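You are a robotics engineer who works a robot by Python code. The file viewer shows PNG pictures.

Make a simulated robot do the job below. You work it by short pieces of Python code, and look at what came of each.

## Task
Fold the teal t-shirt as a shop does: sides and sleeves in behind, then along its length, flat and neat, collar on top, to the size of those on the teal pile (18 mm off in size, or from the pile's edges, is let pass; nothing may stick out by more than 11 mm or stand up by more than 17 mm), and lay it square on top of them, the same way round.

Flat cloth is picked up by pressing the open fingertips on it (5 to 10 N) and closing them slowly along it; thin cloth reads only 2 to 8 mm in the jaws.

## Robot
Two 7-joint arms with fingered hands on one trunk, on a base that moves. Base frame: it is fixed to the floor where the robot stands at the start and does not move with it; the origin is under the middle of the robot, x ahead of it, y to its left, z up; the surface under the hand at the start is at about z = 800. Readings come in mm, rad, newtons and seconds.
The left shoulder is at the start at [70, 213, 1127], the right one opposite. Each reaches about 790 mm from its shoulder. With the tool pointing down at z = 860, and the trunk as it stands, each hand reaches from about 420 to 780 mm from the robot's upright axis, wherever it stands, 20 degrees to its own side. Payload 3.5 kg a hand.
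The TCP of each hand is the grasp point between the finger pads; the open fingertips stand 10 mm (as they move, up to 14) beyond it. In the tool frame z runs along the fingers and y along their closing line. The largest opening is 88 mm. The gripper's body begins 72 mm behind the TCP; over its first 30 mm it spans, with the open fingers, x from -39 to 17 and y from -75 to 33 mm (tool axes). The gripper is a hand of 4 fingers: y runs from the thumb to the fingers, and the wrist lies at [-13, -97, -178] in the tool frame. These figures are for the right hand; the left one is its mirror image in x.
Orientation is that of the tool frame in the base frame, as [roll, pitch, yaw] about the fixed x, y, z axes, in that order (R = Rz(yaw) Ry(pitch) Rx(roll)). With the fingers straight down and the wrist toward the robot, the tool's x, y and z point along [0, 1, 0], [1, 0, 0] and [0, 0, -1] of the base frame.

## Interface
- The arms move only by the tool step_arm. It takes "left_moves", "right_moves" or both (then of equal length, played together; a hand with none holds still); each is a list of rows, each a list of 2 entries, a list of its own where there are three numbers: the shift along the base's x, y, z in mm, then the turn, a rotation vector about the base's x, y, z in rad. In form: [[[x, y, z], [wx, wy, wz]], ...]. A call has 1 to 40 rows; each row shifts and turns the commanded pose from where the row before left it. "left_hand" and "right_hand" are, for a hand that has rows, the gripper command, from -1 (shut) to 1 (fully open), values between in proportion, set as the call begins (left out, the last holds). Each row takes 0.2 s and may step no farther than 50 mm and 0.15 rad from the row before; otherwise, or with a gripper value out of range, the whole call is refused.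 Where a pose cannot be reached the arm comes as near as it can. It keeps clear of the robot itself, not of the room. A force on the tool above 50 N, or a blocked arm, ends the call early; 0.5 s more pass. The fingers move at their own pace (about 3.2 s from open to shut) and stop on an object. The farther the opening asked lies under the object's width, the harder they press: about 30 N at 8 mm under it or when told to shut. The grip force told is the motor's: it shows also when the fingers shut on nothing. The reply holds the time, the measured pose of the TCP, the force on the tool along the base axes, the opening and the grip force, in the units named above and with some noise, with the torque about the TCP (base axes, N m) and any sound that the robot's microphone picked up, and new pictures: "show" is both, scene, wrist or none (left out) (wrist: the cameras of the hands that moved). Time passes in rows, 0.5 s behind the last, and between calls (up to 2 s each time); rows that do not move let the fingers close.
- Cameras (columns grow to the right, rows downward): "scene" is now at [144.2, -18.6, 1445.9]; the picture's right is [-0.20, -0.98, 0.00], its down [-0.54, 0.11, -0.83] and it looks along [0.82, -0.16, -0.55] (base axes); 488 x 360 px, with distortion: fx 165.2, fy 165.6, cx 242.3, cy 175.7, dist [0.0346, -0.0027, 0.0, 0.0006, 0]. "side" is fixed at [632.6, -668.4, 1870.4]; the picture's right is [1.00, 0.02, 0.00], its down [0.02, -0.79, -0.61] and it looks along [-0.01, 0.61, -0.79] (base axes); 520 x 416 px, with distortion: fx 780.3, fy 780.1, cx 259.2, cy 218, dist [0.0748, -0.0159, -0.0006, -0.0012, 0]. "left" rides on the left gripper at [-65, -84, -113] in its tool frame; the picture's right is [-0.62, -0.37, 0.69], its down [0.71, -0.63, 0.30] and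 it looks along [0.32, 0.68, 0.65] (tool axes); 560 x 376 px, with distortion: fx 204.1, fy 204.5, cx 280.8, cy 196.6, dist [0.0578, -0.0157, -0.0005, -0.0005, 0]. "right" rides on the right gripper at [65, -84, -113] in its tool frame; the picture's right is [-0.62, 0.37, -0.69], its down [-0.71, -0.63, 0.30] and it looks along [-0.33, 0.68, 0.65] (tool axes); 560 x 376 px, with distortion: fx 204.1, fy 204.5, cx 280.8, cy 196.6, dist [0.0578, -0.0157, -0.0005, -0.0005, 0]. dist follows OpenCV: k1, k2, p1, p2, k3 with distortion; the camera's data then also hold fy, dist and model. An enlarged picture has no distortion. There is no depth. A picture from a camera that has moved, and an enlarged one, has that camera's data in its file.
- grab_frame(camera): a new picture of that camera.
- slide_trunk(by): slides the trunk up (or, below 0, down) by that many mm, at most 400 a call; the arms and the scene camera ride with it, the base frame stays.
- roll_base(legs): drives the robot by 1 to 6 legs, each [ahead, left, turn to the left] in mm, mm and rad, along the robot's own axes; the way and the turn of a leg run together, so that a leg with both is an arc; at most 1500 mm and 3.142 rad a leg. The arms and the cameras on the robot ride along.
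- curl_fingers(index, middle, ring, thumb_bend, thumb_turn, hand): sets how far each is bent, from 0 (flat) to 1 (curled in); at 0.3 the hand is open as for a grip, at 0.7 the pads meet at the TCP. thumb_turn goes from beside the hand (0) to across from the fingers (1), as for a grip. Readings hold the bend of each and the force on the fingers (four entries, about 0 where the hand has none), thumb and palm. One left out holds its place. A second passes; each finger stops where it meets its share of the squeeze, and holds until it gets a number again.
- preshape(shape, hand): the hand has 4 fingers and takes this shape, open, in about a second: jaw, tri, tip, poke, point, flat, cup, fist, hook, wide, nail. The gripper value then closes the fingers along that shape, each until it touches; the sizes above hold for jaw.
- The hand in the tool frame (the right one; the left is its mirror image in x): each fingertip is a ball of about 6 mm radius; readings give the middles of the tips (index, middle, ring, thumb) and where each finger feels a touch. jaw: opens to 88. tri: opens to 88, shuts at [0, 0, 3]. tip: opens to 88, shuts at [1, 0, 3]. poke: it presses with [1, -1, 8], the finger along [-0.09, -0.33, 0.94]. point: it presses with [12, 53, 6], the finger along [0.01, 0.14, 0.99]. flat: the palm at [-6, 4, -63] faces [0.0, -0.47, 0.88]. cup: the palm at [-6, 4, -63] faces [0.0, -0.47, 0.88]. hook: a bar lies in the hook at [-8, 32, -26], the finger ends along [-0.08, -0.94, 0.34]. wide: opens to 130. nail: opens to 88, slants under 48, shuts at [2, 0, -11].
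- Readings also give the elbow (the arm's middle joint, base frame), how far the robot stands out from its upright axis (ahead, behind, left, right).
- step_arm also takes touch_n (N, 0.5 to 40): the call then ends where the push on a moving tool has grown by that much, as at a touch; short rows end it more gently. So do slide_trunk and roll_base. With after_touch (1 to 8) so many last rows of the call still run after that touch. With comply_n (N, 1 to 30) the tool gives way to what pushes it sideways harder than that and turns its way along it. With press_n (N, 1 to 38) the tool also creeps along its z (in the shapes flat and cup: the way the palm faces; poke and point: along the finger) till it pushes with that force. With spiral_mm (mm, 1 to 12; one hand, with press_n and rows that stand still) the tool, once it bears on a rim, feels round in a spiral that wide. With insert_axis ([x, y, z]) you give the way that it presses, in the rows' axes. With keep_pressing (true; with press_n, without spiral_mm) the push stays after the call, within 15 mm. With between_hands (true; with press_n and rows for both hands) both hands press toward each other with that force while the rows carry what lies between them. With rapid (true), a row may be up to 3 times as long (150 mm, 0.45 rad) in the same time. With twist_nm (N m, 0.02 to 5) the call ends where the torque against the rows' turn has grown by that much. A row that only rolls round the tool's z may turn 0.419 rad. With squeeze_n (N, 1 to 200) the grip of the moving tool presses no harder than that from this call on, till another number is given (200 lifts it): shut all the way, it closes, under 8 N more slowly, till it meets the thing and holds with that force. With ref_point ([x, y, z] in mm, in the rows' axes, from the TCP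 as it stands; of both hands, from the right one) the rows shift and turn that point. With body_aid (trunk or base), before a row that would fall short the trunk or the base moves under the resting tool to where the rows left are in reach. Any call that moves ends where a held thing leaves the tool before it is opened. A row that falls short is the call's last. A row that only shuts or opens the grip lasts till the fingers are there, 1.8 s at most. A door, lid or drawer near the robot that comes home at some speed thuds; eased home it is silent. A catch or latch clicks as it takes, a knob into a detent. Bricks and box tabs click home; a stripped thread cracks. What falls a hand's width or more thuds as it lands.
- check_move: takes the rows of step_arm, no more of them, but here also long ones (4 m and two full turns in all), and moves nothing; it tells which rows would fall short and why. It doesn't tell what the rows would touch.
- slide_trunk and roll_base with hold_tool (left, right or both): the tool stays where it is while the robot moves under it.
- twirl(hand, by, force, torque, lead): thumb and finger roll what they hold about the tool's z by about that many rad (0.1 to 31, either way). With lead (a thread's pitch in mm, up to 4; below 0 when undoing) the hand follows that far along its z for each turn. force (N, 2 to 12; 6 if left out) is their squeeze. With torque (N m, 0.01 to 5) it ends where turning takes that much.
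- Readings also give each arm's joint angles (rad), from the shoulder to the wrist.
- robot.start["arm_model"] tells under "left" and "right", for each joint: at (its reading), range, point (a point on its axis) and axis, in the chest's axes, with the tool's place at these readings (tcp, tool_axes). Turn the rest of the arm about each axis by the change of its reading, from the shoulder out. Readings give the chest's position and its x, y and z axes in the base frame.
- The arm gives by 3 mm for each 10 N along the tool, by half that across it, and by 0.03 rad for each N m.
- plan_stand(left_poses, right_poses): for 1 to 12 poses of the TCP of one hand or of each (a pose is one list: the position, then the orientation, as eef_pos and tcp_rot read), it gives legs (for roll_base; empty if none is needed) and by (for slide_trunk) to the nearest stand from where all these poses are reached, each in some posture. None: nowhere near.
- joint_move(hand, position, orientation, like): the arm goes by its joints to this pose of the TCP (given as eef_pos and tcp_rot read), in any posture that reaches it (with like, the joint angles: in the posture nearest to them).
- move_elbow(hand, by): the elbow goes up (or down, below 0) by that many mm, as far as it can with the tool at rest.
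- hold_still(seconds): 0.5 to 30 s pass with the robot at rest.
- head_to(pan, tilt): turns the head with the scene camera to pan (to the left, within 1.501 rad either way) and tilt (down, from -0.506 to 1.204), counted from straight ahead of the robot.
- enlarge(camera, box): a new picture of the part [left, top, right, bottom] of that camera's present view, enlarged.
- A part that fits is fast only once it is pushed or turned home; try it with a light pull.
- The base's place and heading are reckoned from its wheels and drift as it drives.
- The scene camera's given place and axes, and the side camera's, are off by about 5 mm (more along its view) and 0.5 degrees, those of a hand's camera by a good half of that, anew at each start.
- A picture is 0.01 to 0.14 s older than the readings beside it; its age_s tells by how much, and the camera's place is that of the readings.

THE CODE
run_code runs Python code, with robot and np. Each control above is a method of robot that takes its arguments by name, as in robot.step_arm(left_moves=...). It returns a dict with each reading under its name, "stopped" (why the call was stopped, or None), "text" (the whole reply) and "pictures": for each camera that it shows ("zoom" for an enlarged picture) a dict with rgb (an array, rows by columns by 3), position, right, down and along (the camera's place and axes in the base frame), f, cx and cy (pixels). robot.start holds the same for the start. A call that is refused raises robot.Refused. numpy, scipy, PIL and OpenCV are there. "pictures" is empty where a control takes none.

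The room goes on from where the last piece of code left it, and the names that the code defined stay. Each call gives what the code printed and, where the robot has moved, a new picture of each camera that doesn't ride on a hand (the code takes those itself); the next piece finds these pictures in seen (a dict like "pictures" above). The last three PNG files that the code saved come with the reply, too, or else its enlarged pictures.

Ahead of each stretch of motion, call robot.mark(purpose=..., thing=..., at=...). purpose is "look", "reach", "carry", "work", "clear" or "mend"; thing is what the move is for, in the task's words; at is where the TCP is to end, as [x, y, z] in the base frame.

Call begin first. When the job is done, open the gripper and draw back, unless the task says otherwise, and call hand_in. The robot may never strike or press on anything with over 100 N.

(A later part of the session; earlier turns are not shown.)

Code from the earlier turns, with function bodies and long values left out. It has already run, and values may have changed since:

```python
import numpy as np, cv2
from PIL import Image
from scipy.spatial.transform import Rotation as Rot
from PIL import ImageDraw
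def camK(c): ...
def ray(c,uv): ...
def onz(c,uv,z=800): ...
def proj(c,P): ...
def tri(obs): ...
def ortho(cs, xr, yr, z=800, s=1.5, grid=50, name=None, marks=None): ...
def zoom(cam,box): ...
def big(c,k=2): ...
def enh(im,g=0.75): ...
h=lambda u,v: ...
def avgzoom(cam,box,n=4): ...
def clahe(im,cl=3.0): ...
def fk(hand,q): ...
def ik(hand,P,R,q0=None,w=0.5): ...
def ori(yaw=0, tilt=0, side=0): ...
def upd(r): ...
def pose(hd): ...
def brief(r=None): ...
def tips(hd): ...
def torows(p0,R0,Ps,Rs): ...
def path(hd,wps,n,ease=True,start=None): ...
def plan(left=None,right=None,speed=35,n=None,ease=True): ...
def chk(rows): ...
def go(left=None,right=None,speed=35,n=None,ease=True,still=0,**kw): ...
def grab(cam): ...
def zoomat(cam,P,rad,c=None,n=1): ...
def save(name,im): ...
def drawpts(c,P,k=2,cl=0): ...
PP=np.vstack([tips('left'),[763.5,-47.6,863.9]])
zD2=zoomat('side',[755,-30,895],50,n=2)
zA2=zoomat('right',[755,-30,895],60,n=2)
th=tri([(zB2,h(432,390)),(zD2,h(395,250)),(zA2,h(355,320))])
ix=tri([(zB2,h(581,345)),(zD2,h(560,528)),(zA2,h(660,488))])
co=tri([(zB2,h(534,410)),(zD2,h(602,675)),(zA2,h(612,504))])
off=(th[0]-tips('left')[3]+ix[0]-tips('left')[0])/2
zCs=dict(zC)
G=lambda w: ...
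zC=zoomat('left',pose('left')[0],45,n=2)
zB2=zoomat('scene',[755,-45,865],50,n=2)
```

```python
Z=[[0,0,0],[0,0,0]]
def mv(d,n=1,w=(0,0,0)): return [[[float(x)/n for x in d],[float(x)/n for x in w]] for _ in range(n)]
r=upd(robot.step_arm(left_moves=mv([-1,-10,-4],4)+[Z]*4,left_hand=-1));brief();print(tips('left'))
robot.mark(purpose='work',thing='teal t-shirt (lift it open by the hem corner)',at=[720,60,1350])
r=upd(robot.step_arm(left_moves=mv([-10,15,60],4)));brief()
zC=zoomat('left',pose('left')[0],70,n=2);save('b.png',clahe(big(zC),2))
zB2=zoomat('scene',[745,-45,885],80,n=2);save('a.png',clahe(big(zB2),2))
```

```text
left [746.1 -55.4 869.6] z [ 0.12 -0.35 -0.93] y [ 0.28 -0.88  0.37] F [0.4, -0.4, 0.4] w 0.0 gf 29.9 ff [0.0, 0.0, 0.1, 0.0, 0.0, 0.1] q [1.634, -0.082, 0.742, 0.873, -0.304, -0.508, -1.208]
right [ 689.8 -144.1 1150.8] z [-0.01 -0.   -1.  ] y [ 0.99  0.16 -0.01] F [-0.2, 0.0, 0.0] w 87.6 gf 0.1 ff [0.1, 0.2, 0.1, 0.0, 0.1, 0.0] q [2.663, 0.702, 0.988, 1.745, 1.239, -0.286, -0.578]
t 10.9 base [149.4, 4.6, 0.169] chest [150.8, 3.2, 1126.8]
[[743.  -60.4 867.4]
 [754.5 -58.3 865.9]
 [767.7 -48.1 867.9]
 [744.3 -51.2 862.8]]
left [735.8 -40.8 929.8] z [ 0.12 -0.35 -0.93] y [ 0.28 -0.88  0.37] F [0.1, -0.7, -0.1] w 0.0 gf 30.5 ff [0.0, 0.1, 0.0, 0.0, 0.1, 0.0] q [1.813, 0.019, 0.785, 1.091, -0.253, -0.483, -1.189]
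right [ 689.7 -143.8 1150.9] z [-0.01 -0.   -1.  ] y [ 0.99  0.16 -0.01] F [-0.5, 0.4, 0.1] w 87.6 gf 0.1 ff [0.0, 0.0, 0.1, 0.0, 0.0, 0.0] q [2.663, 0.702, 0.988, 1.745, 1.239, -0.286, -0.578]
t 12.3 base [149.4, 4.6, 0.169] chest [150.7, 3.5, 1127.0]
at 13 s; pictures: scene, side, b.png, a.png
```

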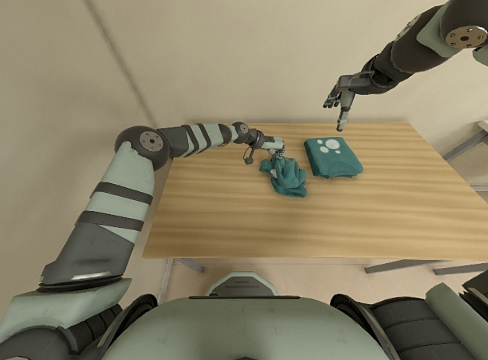

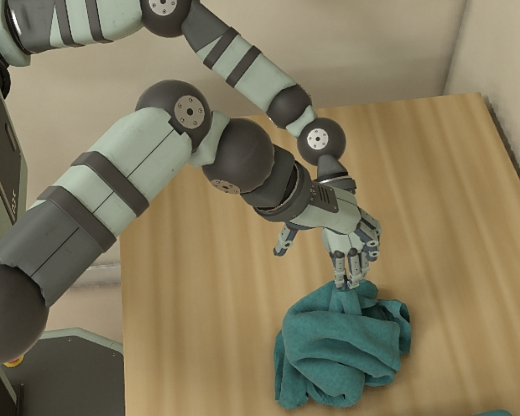

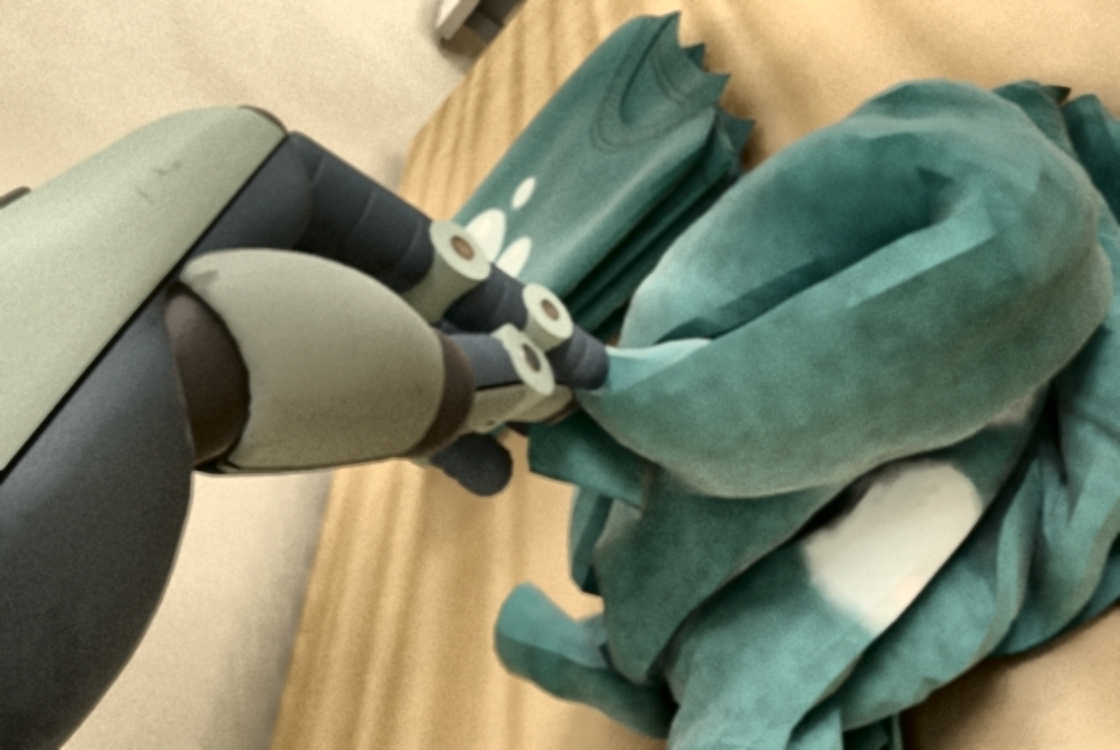

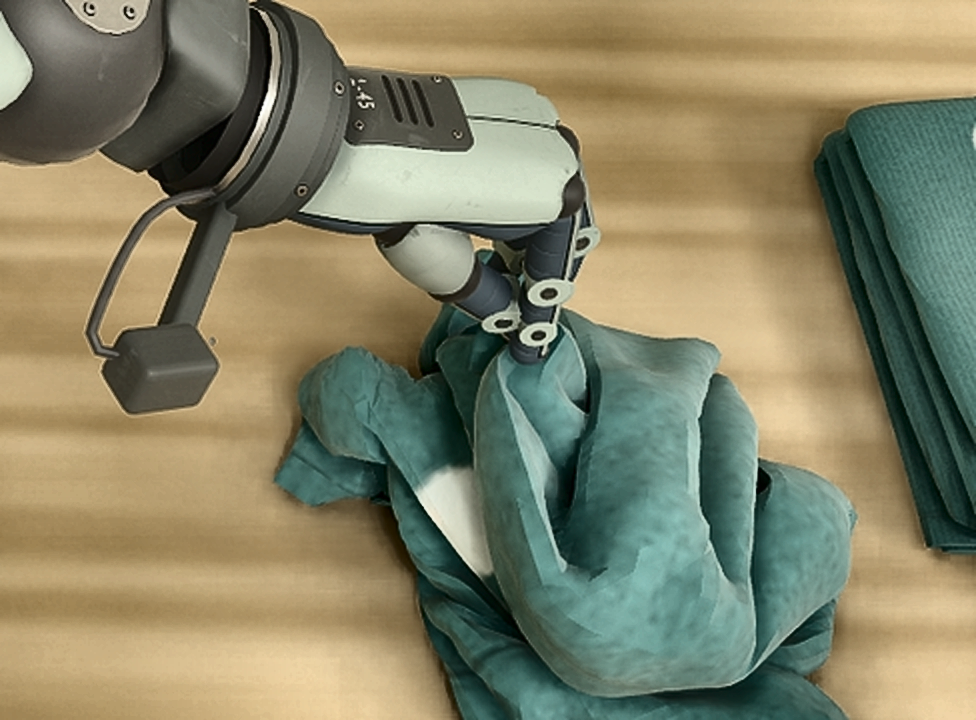

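```python
wp=[([705,50,1080],ori(-60,25)),([675,110,1260],ori(-45,38)),([660,130,1430],ori(-35,55))]
rows=plan(left=wp,speed=30);cr=chk(rows)
if 'every row' in cr['text']:
    r=upd(robot.step_arm(**rows));brief()
    r=upd(robot.hold_still(seconds=1.0));print(r['left_ft_force'])
    zB2=zoomat('scene',[660,130,1080],300,n=2);save('a.png',clahe(big(zB2),2))
    save('b.png',np.vstack([big(grab('left'),1.5),big(grab('right'),1.5)]))
```

```text
every row is in reach
left fingertips at the last pose, as now bent (base frame): [[660.0, 124.0, 1430.0], [673.0, 135.0, 1430.0], [673.0, 149.0, 1427.0], [663.0, 130.0, 1432.0]]
left [ 660.3  129.6 1430. ] z [ 0.67 -0.47 -0.57] y [ 0.46 -0.33  0.82] F [0.9, -1.9, 0.8] w 0.0 gf 30.3 ff [0.1, 0.0, 0.0, 0.0, 0.1, 0.0] q [2.812, 0.613, 0.937, 1.574, 0.099, -0.182, -0.651]
right [ 689.1 -142.9 1151. ] z [-0.01 -0.   -1.  ] y [ 0.99  0.16 -0.01] F [-0.3, 0.0, -0.1] w 87.6 gf 0.1 ff [0.0, 0.0, 0.0, 0.0, 0.0, 0.0] q [2.66, 0.7, 0.988, 1.745, 1.239, -0.286, -0.578]
t 17.7 base [149.4, 4.6, 0.169] chest [149.8, 4.0, 1127.0]
[0.8, -1.7, 0.8]
at 19 s; pictures: scene, side, a.png, b.png
```

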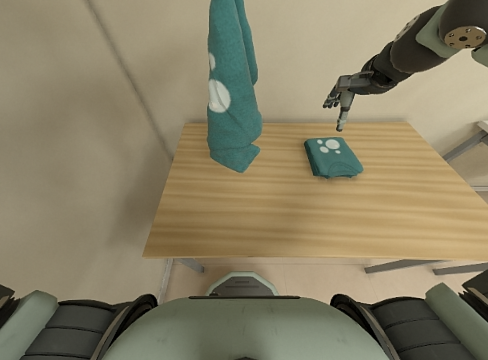

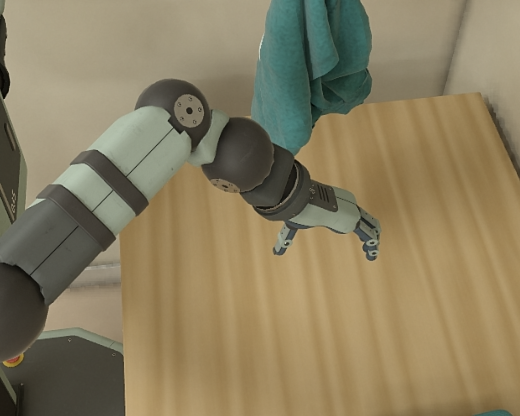

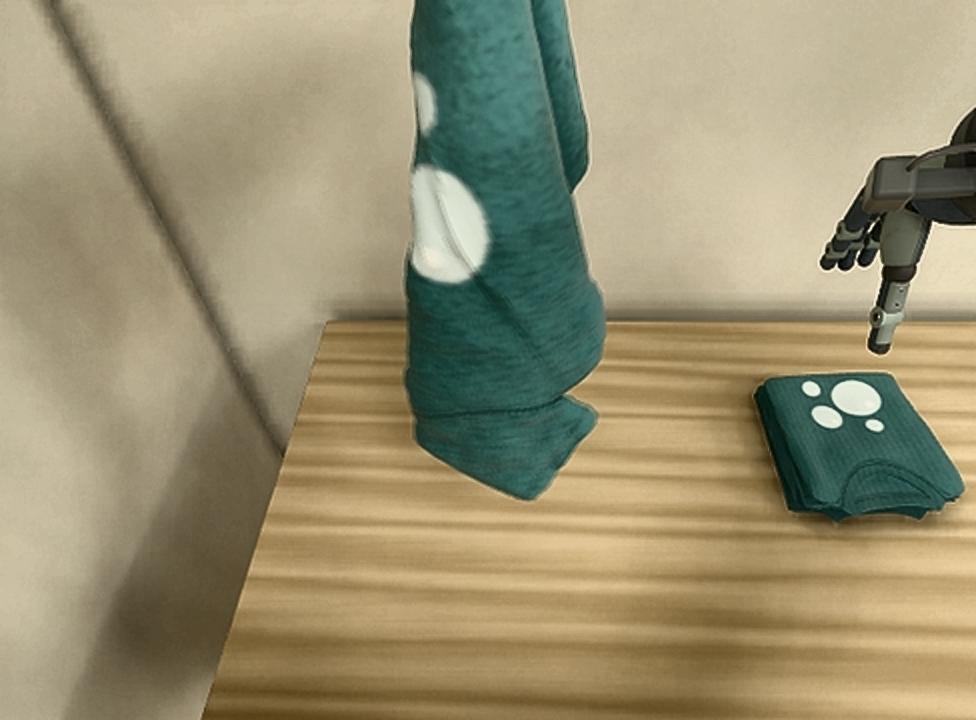

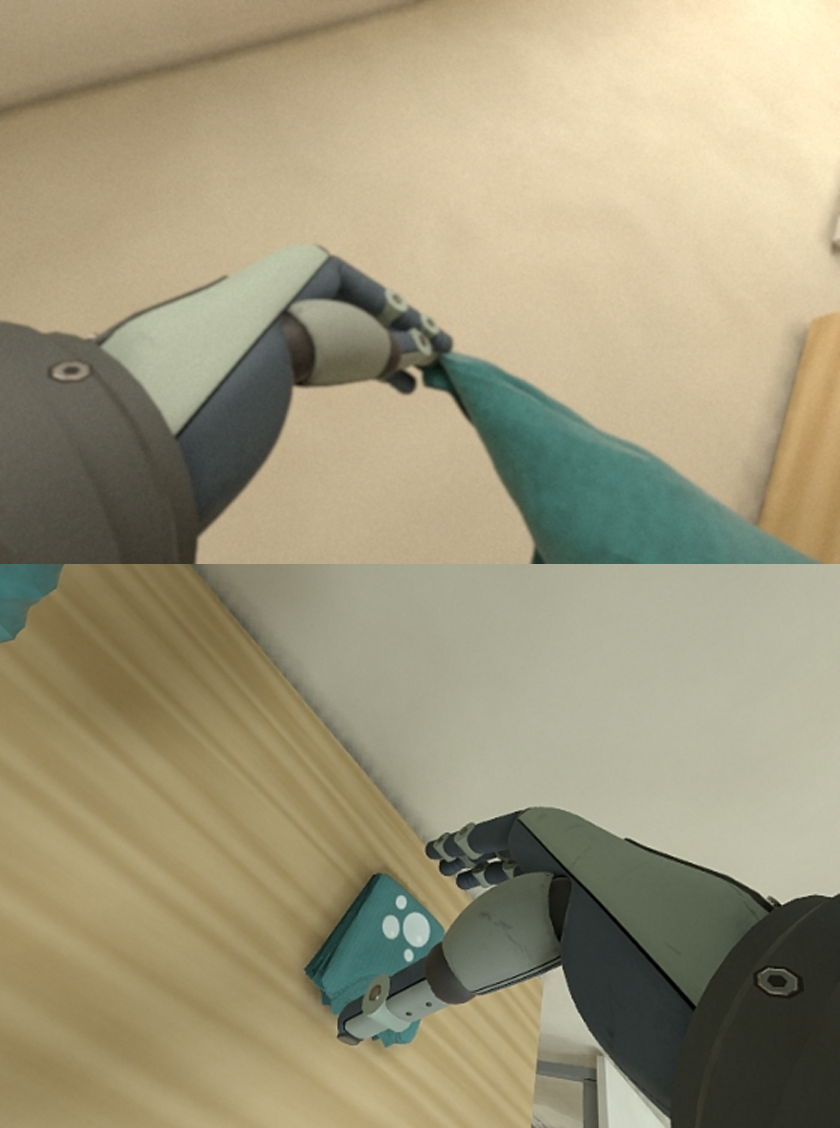

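```python
robot.mark(purpose='look',thing='teal t-shirt',at=[660,130,1430])
r=upd(robot.head_to(pan=0.0,tilt=0.62))
zB2=zoomat('scene',[660,130,1180],290,n=3);save('a.png',clahe(big(zB2),2))
zD2=avgzoom('side',[215,0,415,160],3);save('b.png',clahe(big(zD2),2))
zt=zoomat('left',pose('left')[0]+[0,0,-25],55,n=3);save('c.png',clahe(big(zt),2))
```

```text
at 21 s; pictures: scene, side, a.png, b.png, c.png
```

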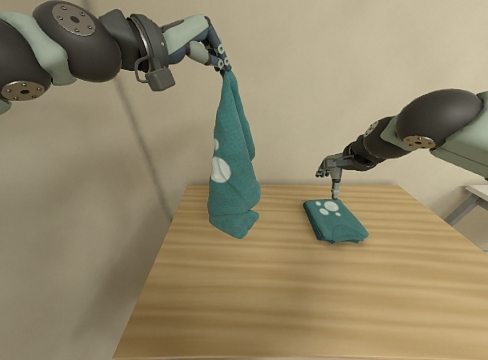

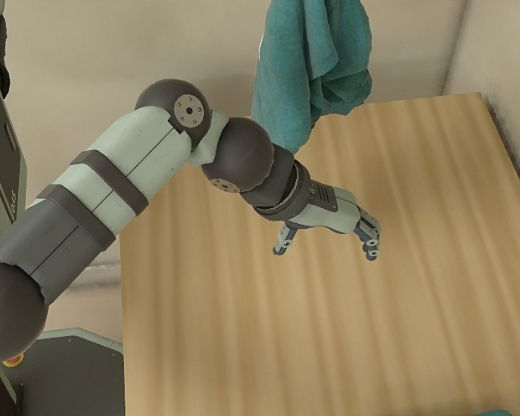

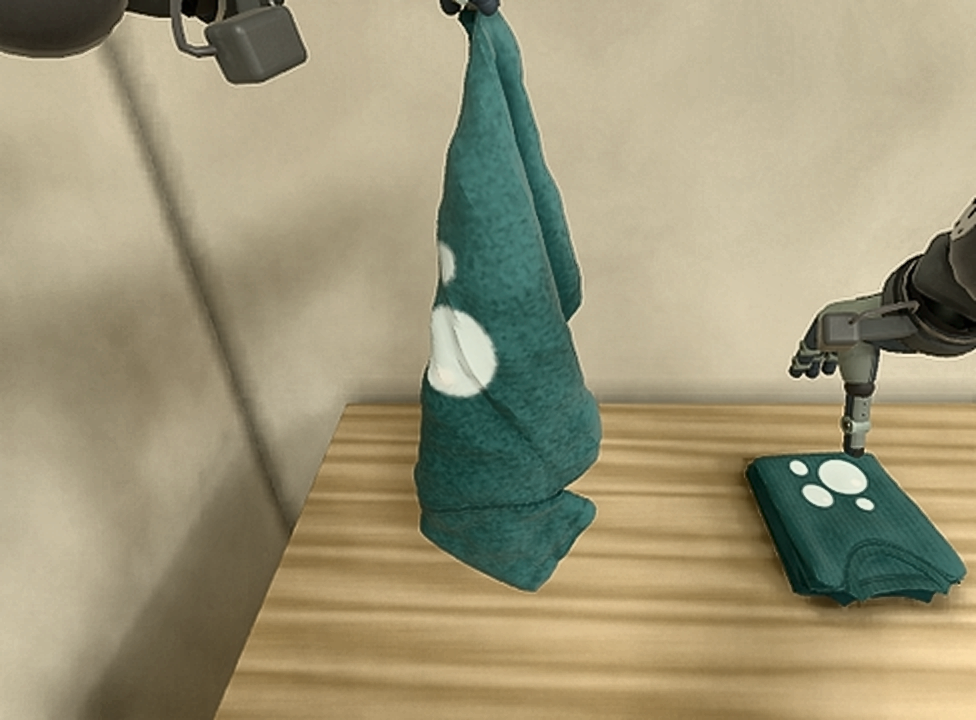

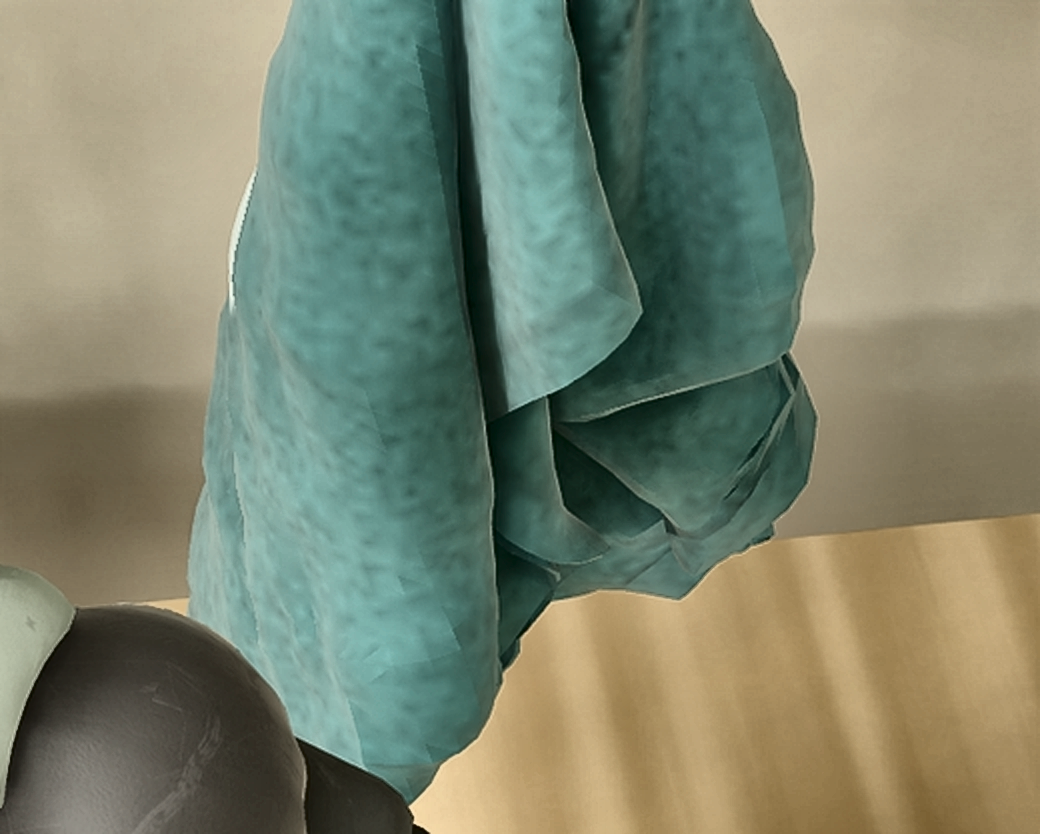

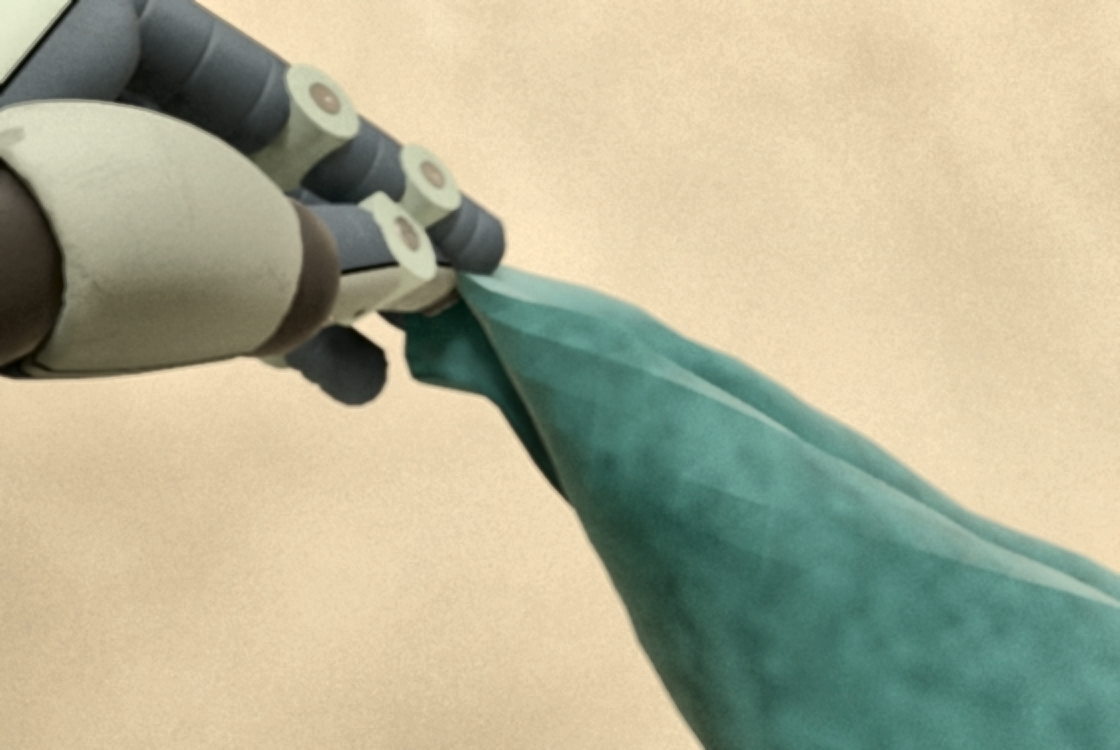

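```python
def epi(cA,uvA,cB,zr_=(900,1450)):
    p,v=ray(cA,uvA);t=np.linspace(200,1600,1400)[:,None];P=p+v[0]*t
    return P[(P[:,2]>zr_[0])&(P[:,2]<zr_[1])]
for a,b in [((581,305),(640,310)),((569,320),(492,420)),((569,320),(640,310)),((597,455),(470,750)),((470,340),(240,240))]:
    print(a,b,tri([(zB2,h(*a)),(zD2,h(*b))]))
z5=zoomat('scene',[680,70,1170],95,n=3);save('a.png',clahe(big(z5),2))
z6=avgzoom('side',[280,15,380,95],3);save('b.png',clahe(big(z6),2))
print(onz(zB2,h(530,590),950),onz(zB2,h(530,590),1000))
```

```text
(581, 305) (640, 310) (array([ 707.7,   67.3, 1222.7]), [12.1, 12.1])
(569, 320) (492, 420) (array([ 679.5,   65. , 1209.6]), [3.7, 3.7])
(569, 320) (640, 310) (array([ 707.8,   78.1, 1210.2]), [14.8, 14.8])
(597, 455) (470, 750) (array([ 670.3,   44.1, 1095.7]), [13.3, 13.3])
(470, 340) (240, 240) (array([ 619.1,  126. , 1218. ]), [8.3, 8.3])
[611.47685418  88.2172069  950.        ] [ 578.79860193   82.0466299  1000.        ]
at 21 s; pictures: a.png, b.png
```

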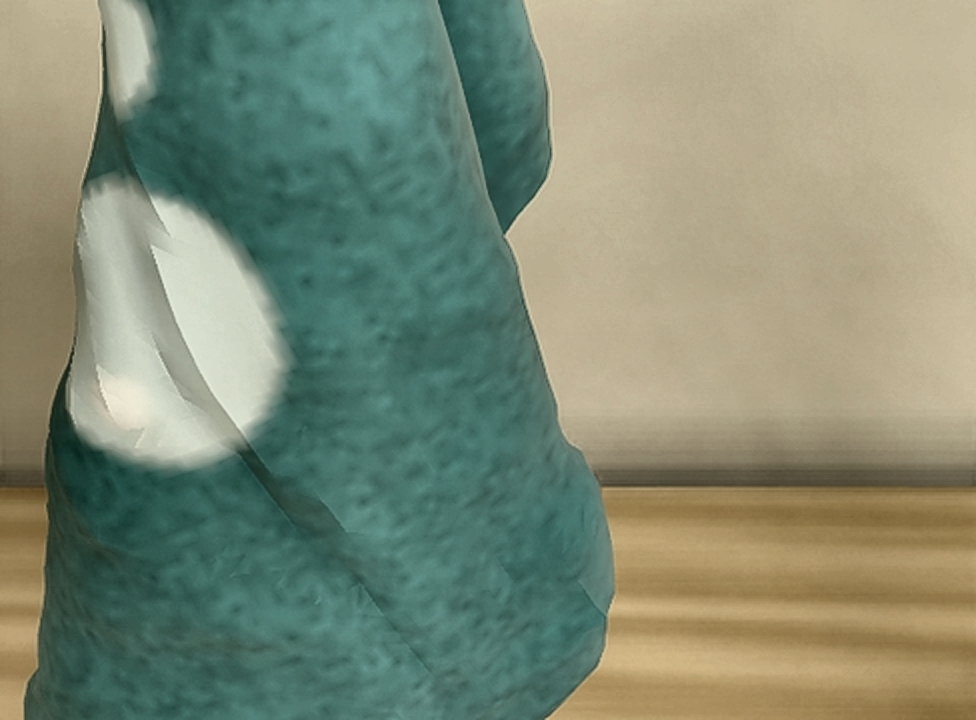

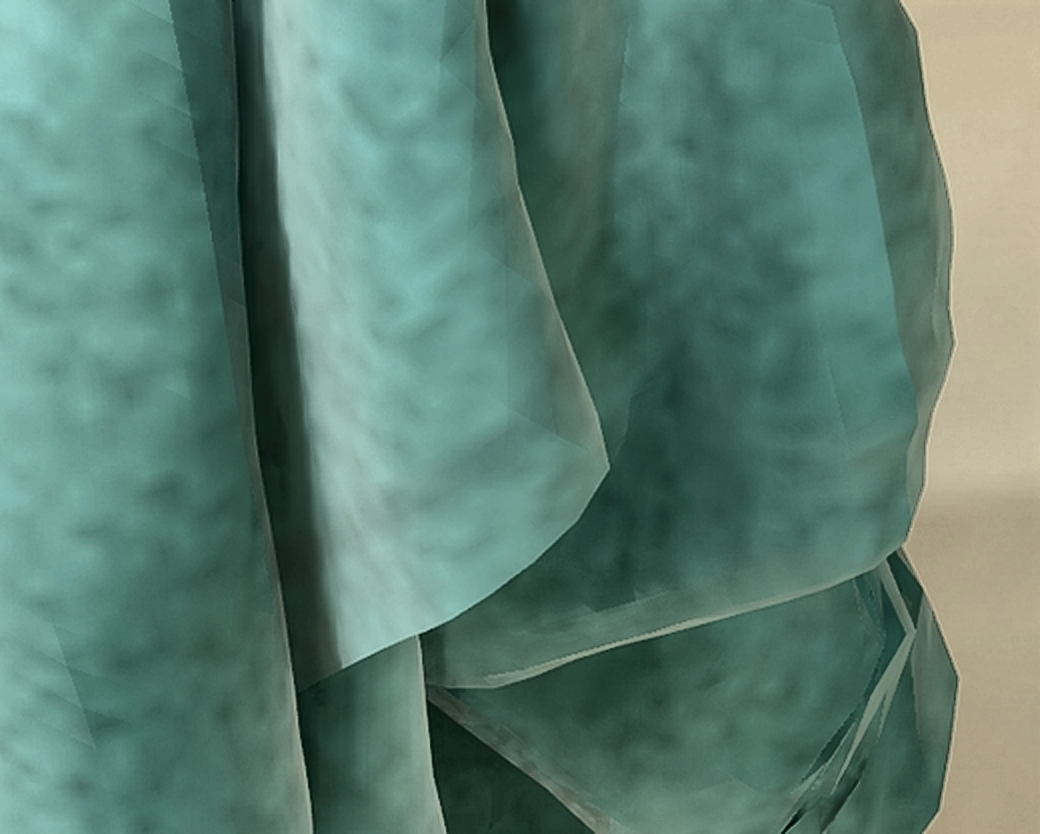

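```python
def Rzy(z,y):
    z=np.array(z,float);z/=np.linalg.norm(z);y=np.array(y,float);y-=z*(y@z);y/=np.linalg.norm(y)
    return np.c_[np.cross(y,z),y,z]
Rh=Rzy([0,1,-0.25],[1,0,0])
rows=plan(right=[([715,-50,1215],Rh)],speed=30);cr=chk(rows)
if 'every row' in cr['text']:
    robot.mark(purpose='reach',thing='teal t-shirt (second hem corner)',at=[705,65,1220])
    r=upd(robot.step_arm(**rows,right_hand=G(55)));brief()
    cR=grab('right');save('a.png',clahe(big(cR),2))
    zA2=zoomat('right',[690,80,1210],110,n=3);save('b.png',clahe(big(zA2),2))
```

```text
every row is in reach
right fingertips at the last pose, as now bent (base frame): [[763.0, -47.0, 1220.0], [764.0, -49.0, 1206.0], [764.0, -56.0, 1193.0], [664.0, -49.0, 1215.0]]
left [ 660.5  129.  1429.7] z [ 0.67 -0.47 -0.57] y [ 0.46 -0.33  0.82] F [1.0, -1.8, 1.1] w 0.0 gf 30.5 ff [0.0, 0.0, 0.0, 0.0, 0.1, 0.0] q [2.812, 0.613, 0.937, 1.574, 0.099, -0.182, -0.651]
right [ 714.2  -50.3 1215.7] z [ 0.    0.97 -0.25] y [ 1. -0.  0.] F [-0.5, -0.2, 0.3] w 56.7 gf 0.0 ff [0.0, 0.1, 0.0, 0.1, 0.0, 0.1] q [2.246, 1.161, 1.241, 1.92, 0.363, -0.119, 0.168]
t 24.4 base [149.4, 4.6, 0.169] chest [149.9, 3.5, 1127.0]
at 24 s; pictures: scene, side, a.png, b.png
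```

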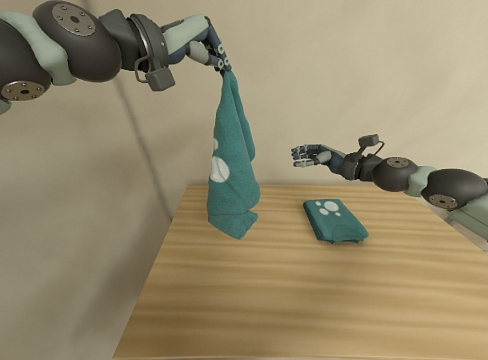

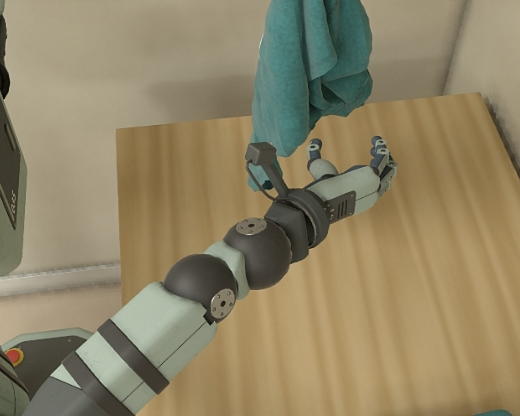

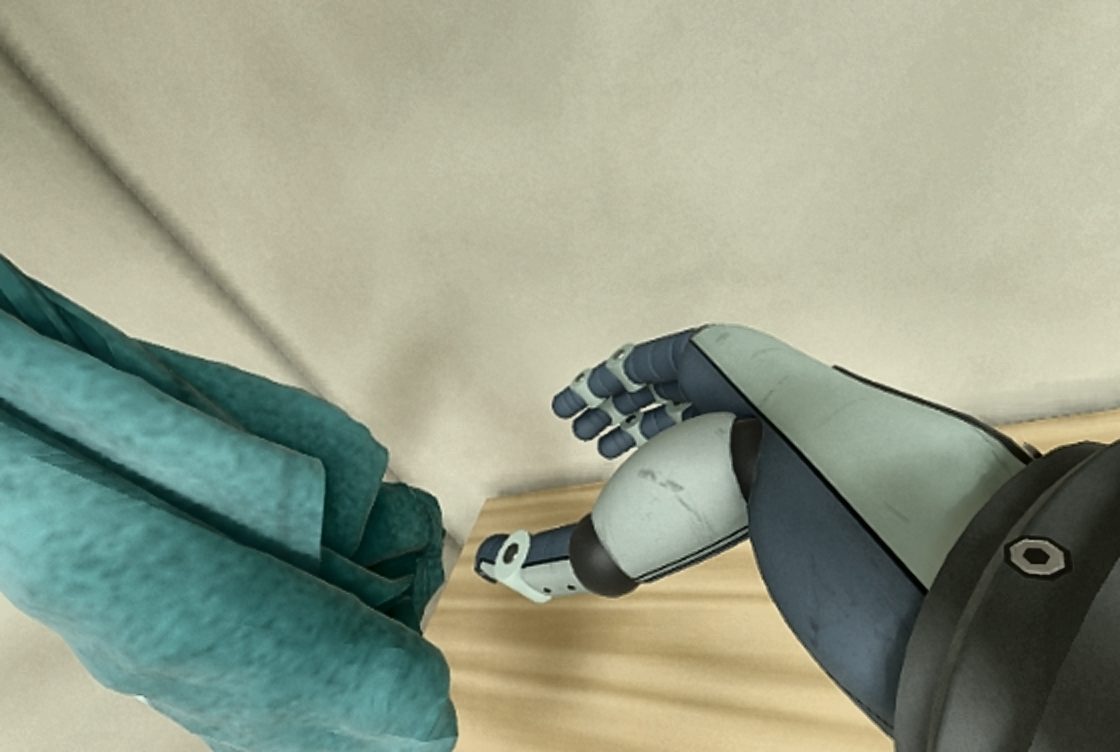

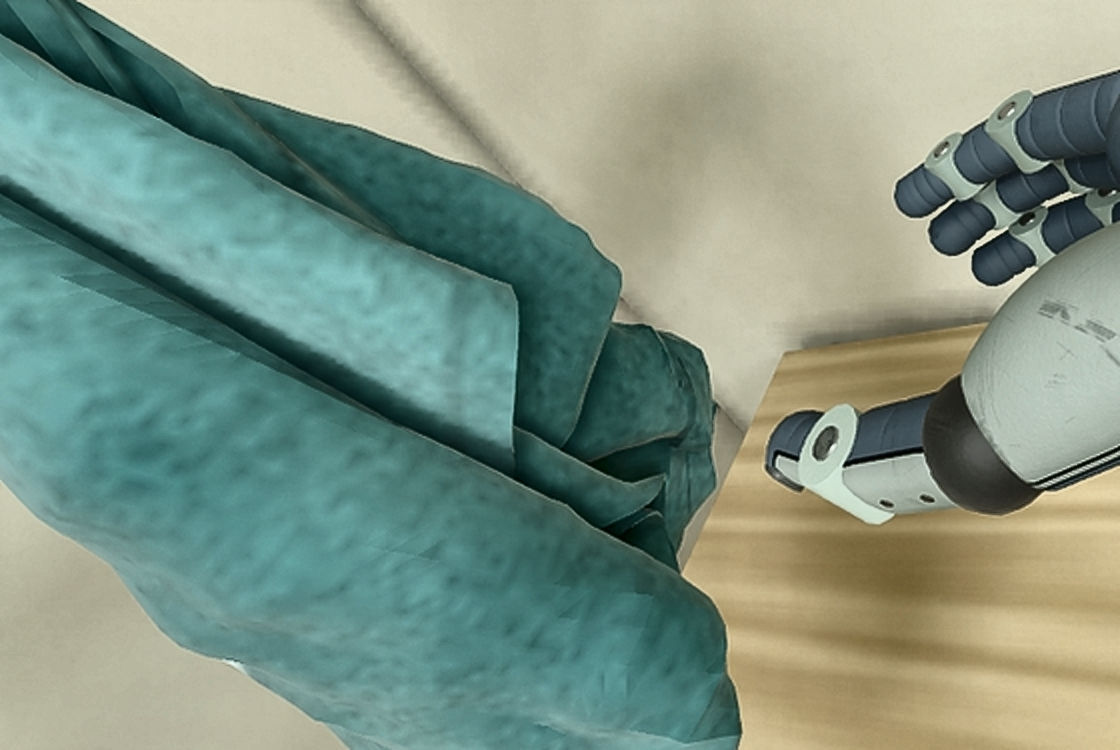

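```python
print('Lhem',tri([(zA2,h(516,290)),(zD2,h(640,310))]))
print('tip',tri([(zA2,h(665,476)),(zD2,h(606,553))]))
print('sleeve',tri([(zA2,h(620,275)),(zD2,h(795,345))]))
z5=zoomat('right',[690,90,1080],70,n=3);save('a.png',clahe(big(z5),3))
z6=avgzoom('side',[270,60,380,148],3);save('b.png',clahe(big(z6),3))
z7=avgzoom('side',[225,60,385,200],3);save('c.png',clahe(big(z7),3))
```

```text
Lhem (array([ 710.2,   77.2, 1230.9]), [2.4, 2.4])
tip (array([ 712.2,  114.6, 1116.5]), [2.6, 2.6])
sleeve (array([ 752.8,  108.2, 1194.6]), [2.7, 2.7])
at 24 s; pictures: a.png, b.png, c.png
```

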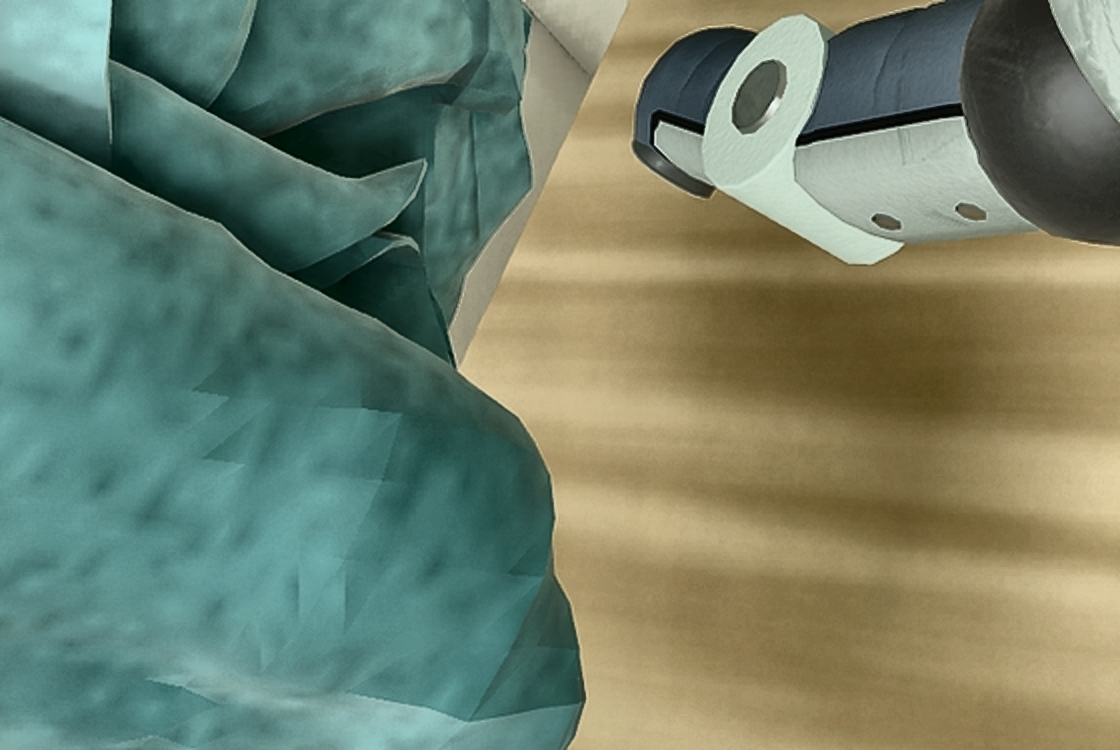

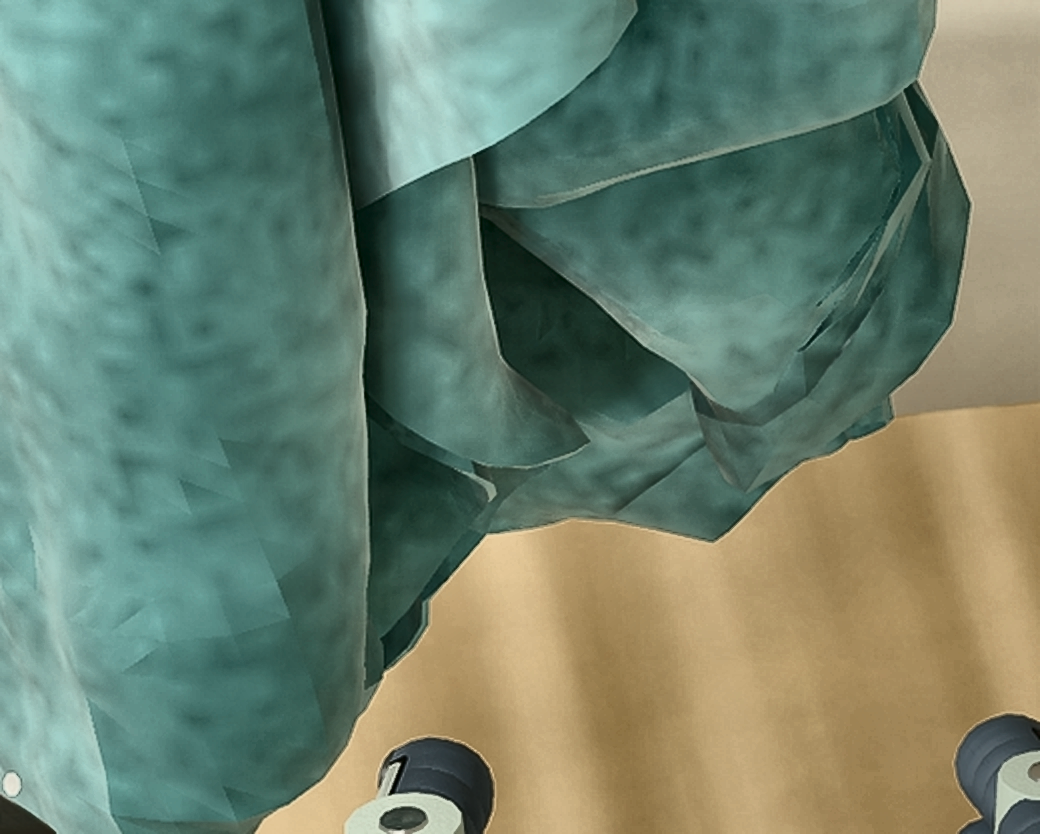

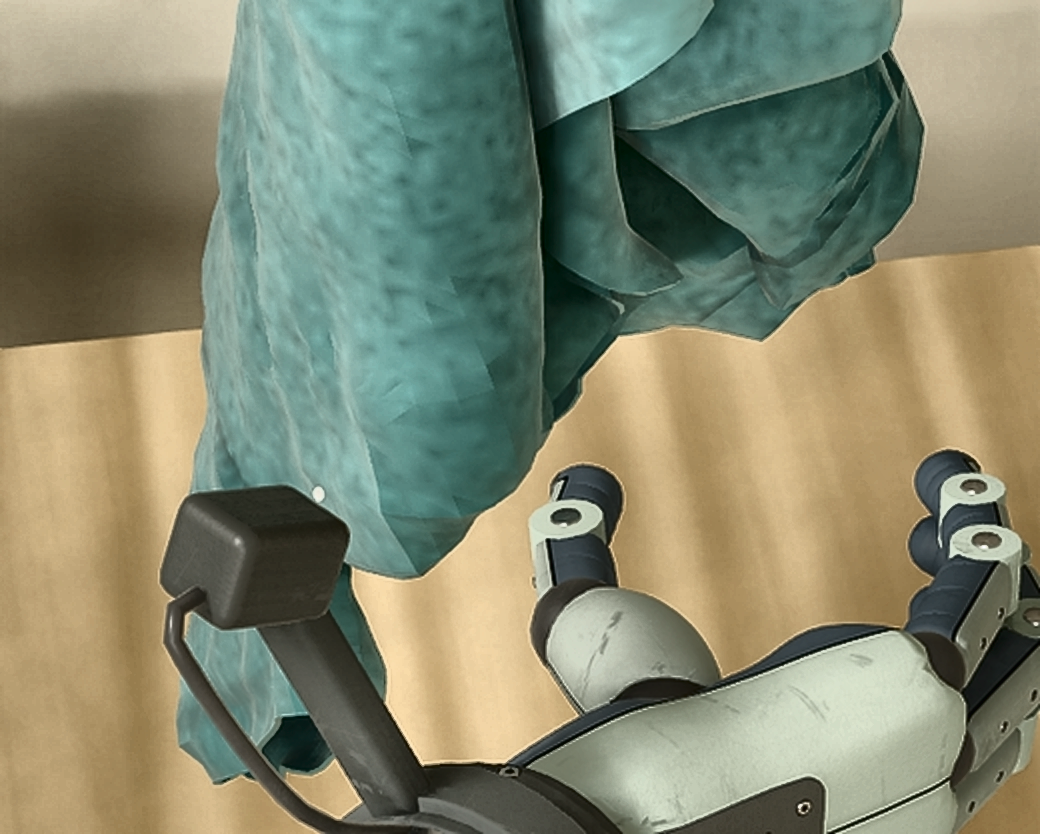

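```python
pL,RL=pose('left')
RL2=Rot.from_euler('z',-65,degrees=True).as_matrix()@RL
rows=plan(left=[(pL+[-10,0,0],RL2)],right=[([680,-60,1085],Rzy([0,1,-0.1],[1,0,0]))],speed=20);cr=chk(rows)
if 'every row' in cr['text']:
    robot.mark(purpose='reach',thing='teal t-shirt (right hem corner)',at=[640,70,1060])
    for k in rows: rows[k]+=[Z]*4
    r=upd(robot.step_arm(**rows));brief()
    zB2=zoomat('scene',[650,110,1100],170,n=3);save('a.png',clahe(big(zB2),2))
    zA2=zoomat('right',[650,110,1080],110,n=3);save('b.png',clahe(big(zA2),2))
    zD2=zoomat('side',[650,110,1080],110,n=3);save('c.png',clahe(big(zD2),2))
```

```text
left hand would fall short: row 13, 14 (row 13: the arm is stretched; short by 1.0 mm and 0.07 rad; the last pose is in reach with the trunk moved by 100.0 mm; with body_aid the robot looks for a place from which the rows are in reach)
left fingertips at the last pose, as now bent (base frame): [[645.0, 127.0, 1430.0], [660.0, 120.0, 1430.0], [673.0, 126.0, 1427.0], [653.0, 127.0, 1432.0]]
right fingertips at the last pose, as now bent (base frame): [[713.0, -55.0, 1090.0], [713.0, -58.0, 1076.0], [714.0, -62.0, 1062.0], [645.0, -57.0, 1085.0]]
at 24 s; pictures: scene, side
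```

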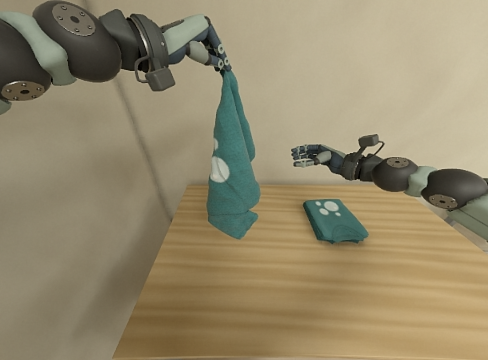

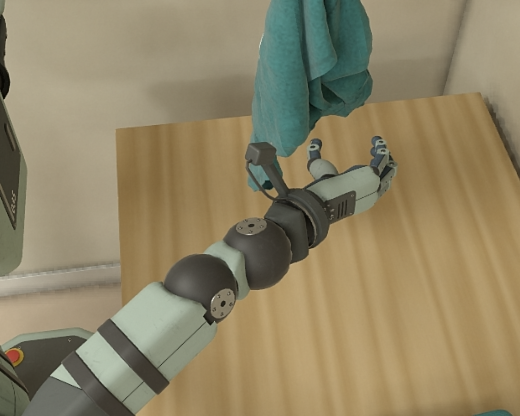

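```python
RL2=Rot.from_euler('z',-70,degrees=True).as_matrix()@RL
rows=plan(left=[([610,120,1420],RL2)],right=[([640,-70,1075],Rzy([0,1,-0.1],[1,0,0]))],speed=20);cr=chk(rows)
if 'every row' in cr['text']:
    robot.mark(purpose='reach',thing='teal t-shirt (right hem corner)',at=[600,70,1050])
    for k in rows: rows[k]+=[Z]*4
    r=upd(robot.step_arm(**rows));brief()
    zB2=zoomat('scene',[610,110,1100],170,n=3);save('a.png',clahe(big(zB2),2))
    zA2=zoomat('right',[610,100,1070],110,n=3);save('b.png',clahe(big(zA2),2))
    zD2=zoomat('side',[610,100,1070],110,n=3);save('c.png',clahe(big(zD2),2))
```

```text
every row is in reach
left fingertips at the last pose, as now bent (base frame): [[604.0, 119.0, 1420.0], [618.0, 110.0, 1420.0], [632.0, 115.0, 1418.0], [612.0, 118.0, 1422.0]]
right fingertips at the last pose, as now bent (base frame): [[674.0, -65.0, 1079.0], [673.0, -67.0, 1066.0], [674.0, -72.0, 1052.0], [606.0, -66.0, 1075.0]]
left [ 610.9  121.2 1420.1] z [-0.19 -0.8  -0.57] y [-0.12 -0.56  0.82] F [1.3, -0.9, -0.7] w 0.0 gf 30.2 ff [0.0, 0.1, 0.1, 0.0, 0.0, 0.1] q [2.047, 0.202, 1.855, 0.421, -0.325, -1.682, -0.653]
right [ 639.2  -69.3 1074.9] z [-0.    0.99 -0.1 ] y [ 1.   -0.   -0.01] F [-0.5, -0.3, 0.5] w 56.7 gf 0.1 ff [0.0, 0.0, 0.0, 0.0, 0.1, 0.0] q [1.932, 1.47, 1.002, 2.29, -0.105, 0.052, -0.168]
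t 29.4 base [149.4, 4.6, 0.169] chest [150.5, 3.5, 1127.1]
at 30 s; pictures: scene, side, a.png, b.png, c.png
```

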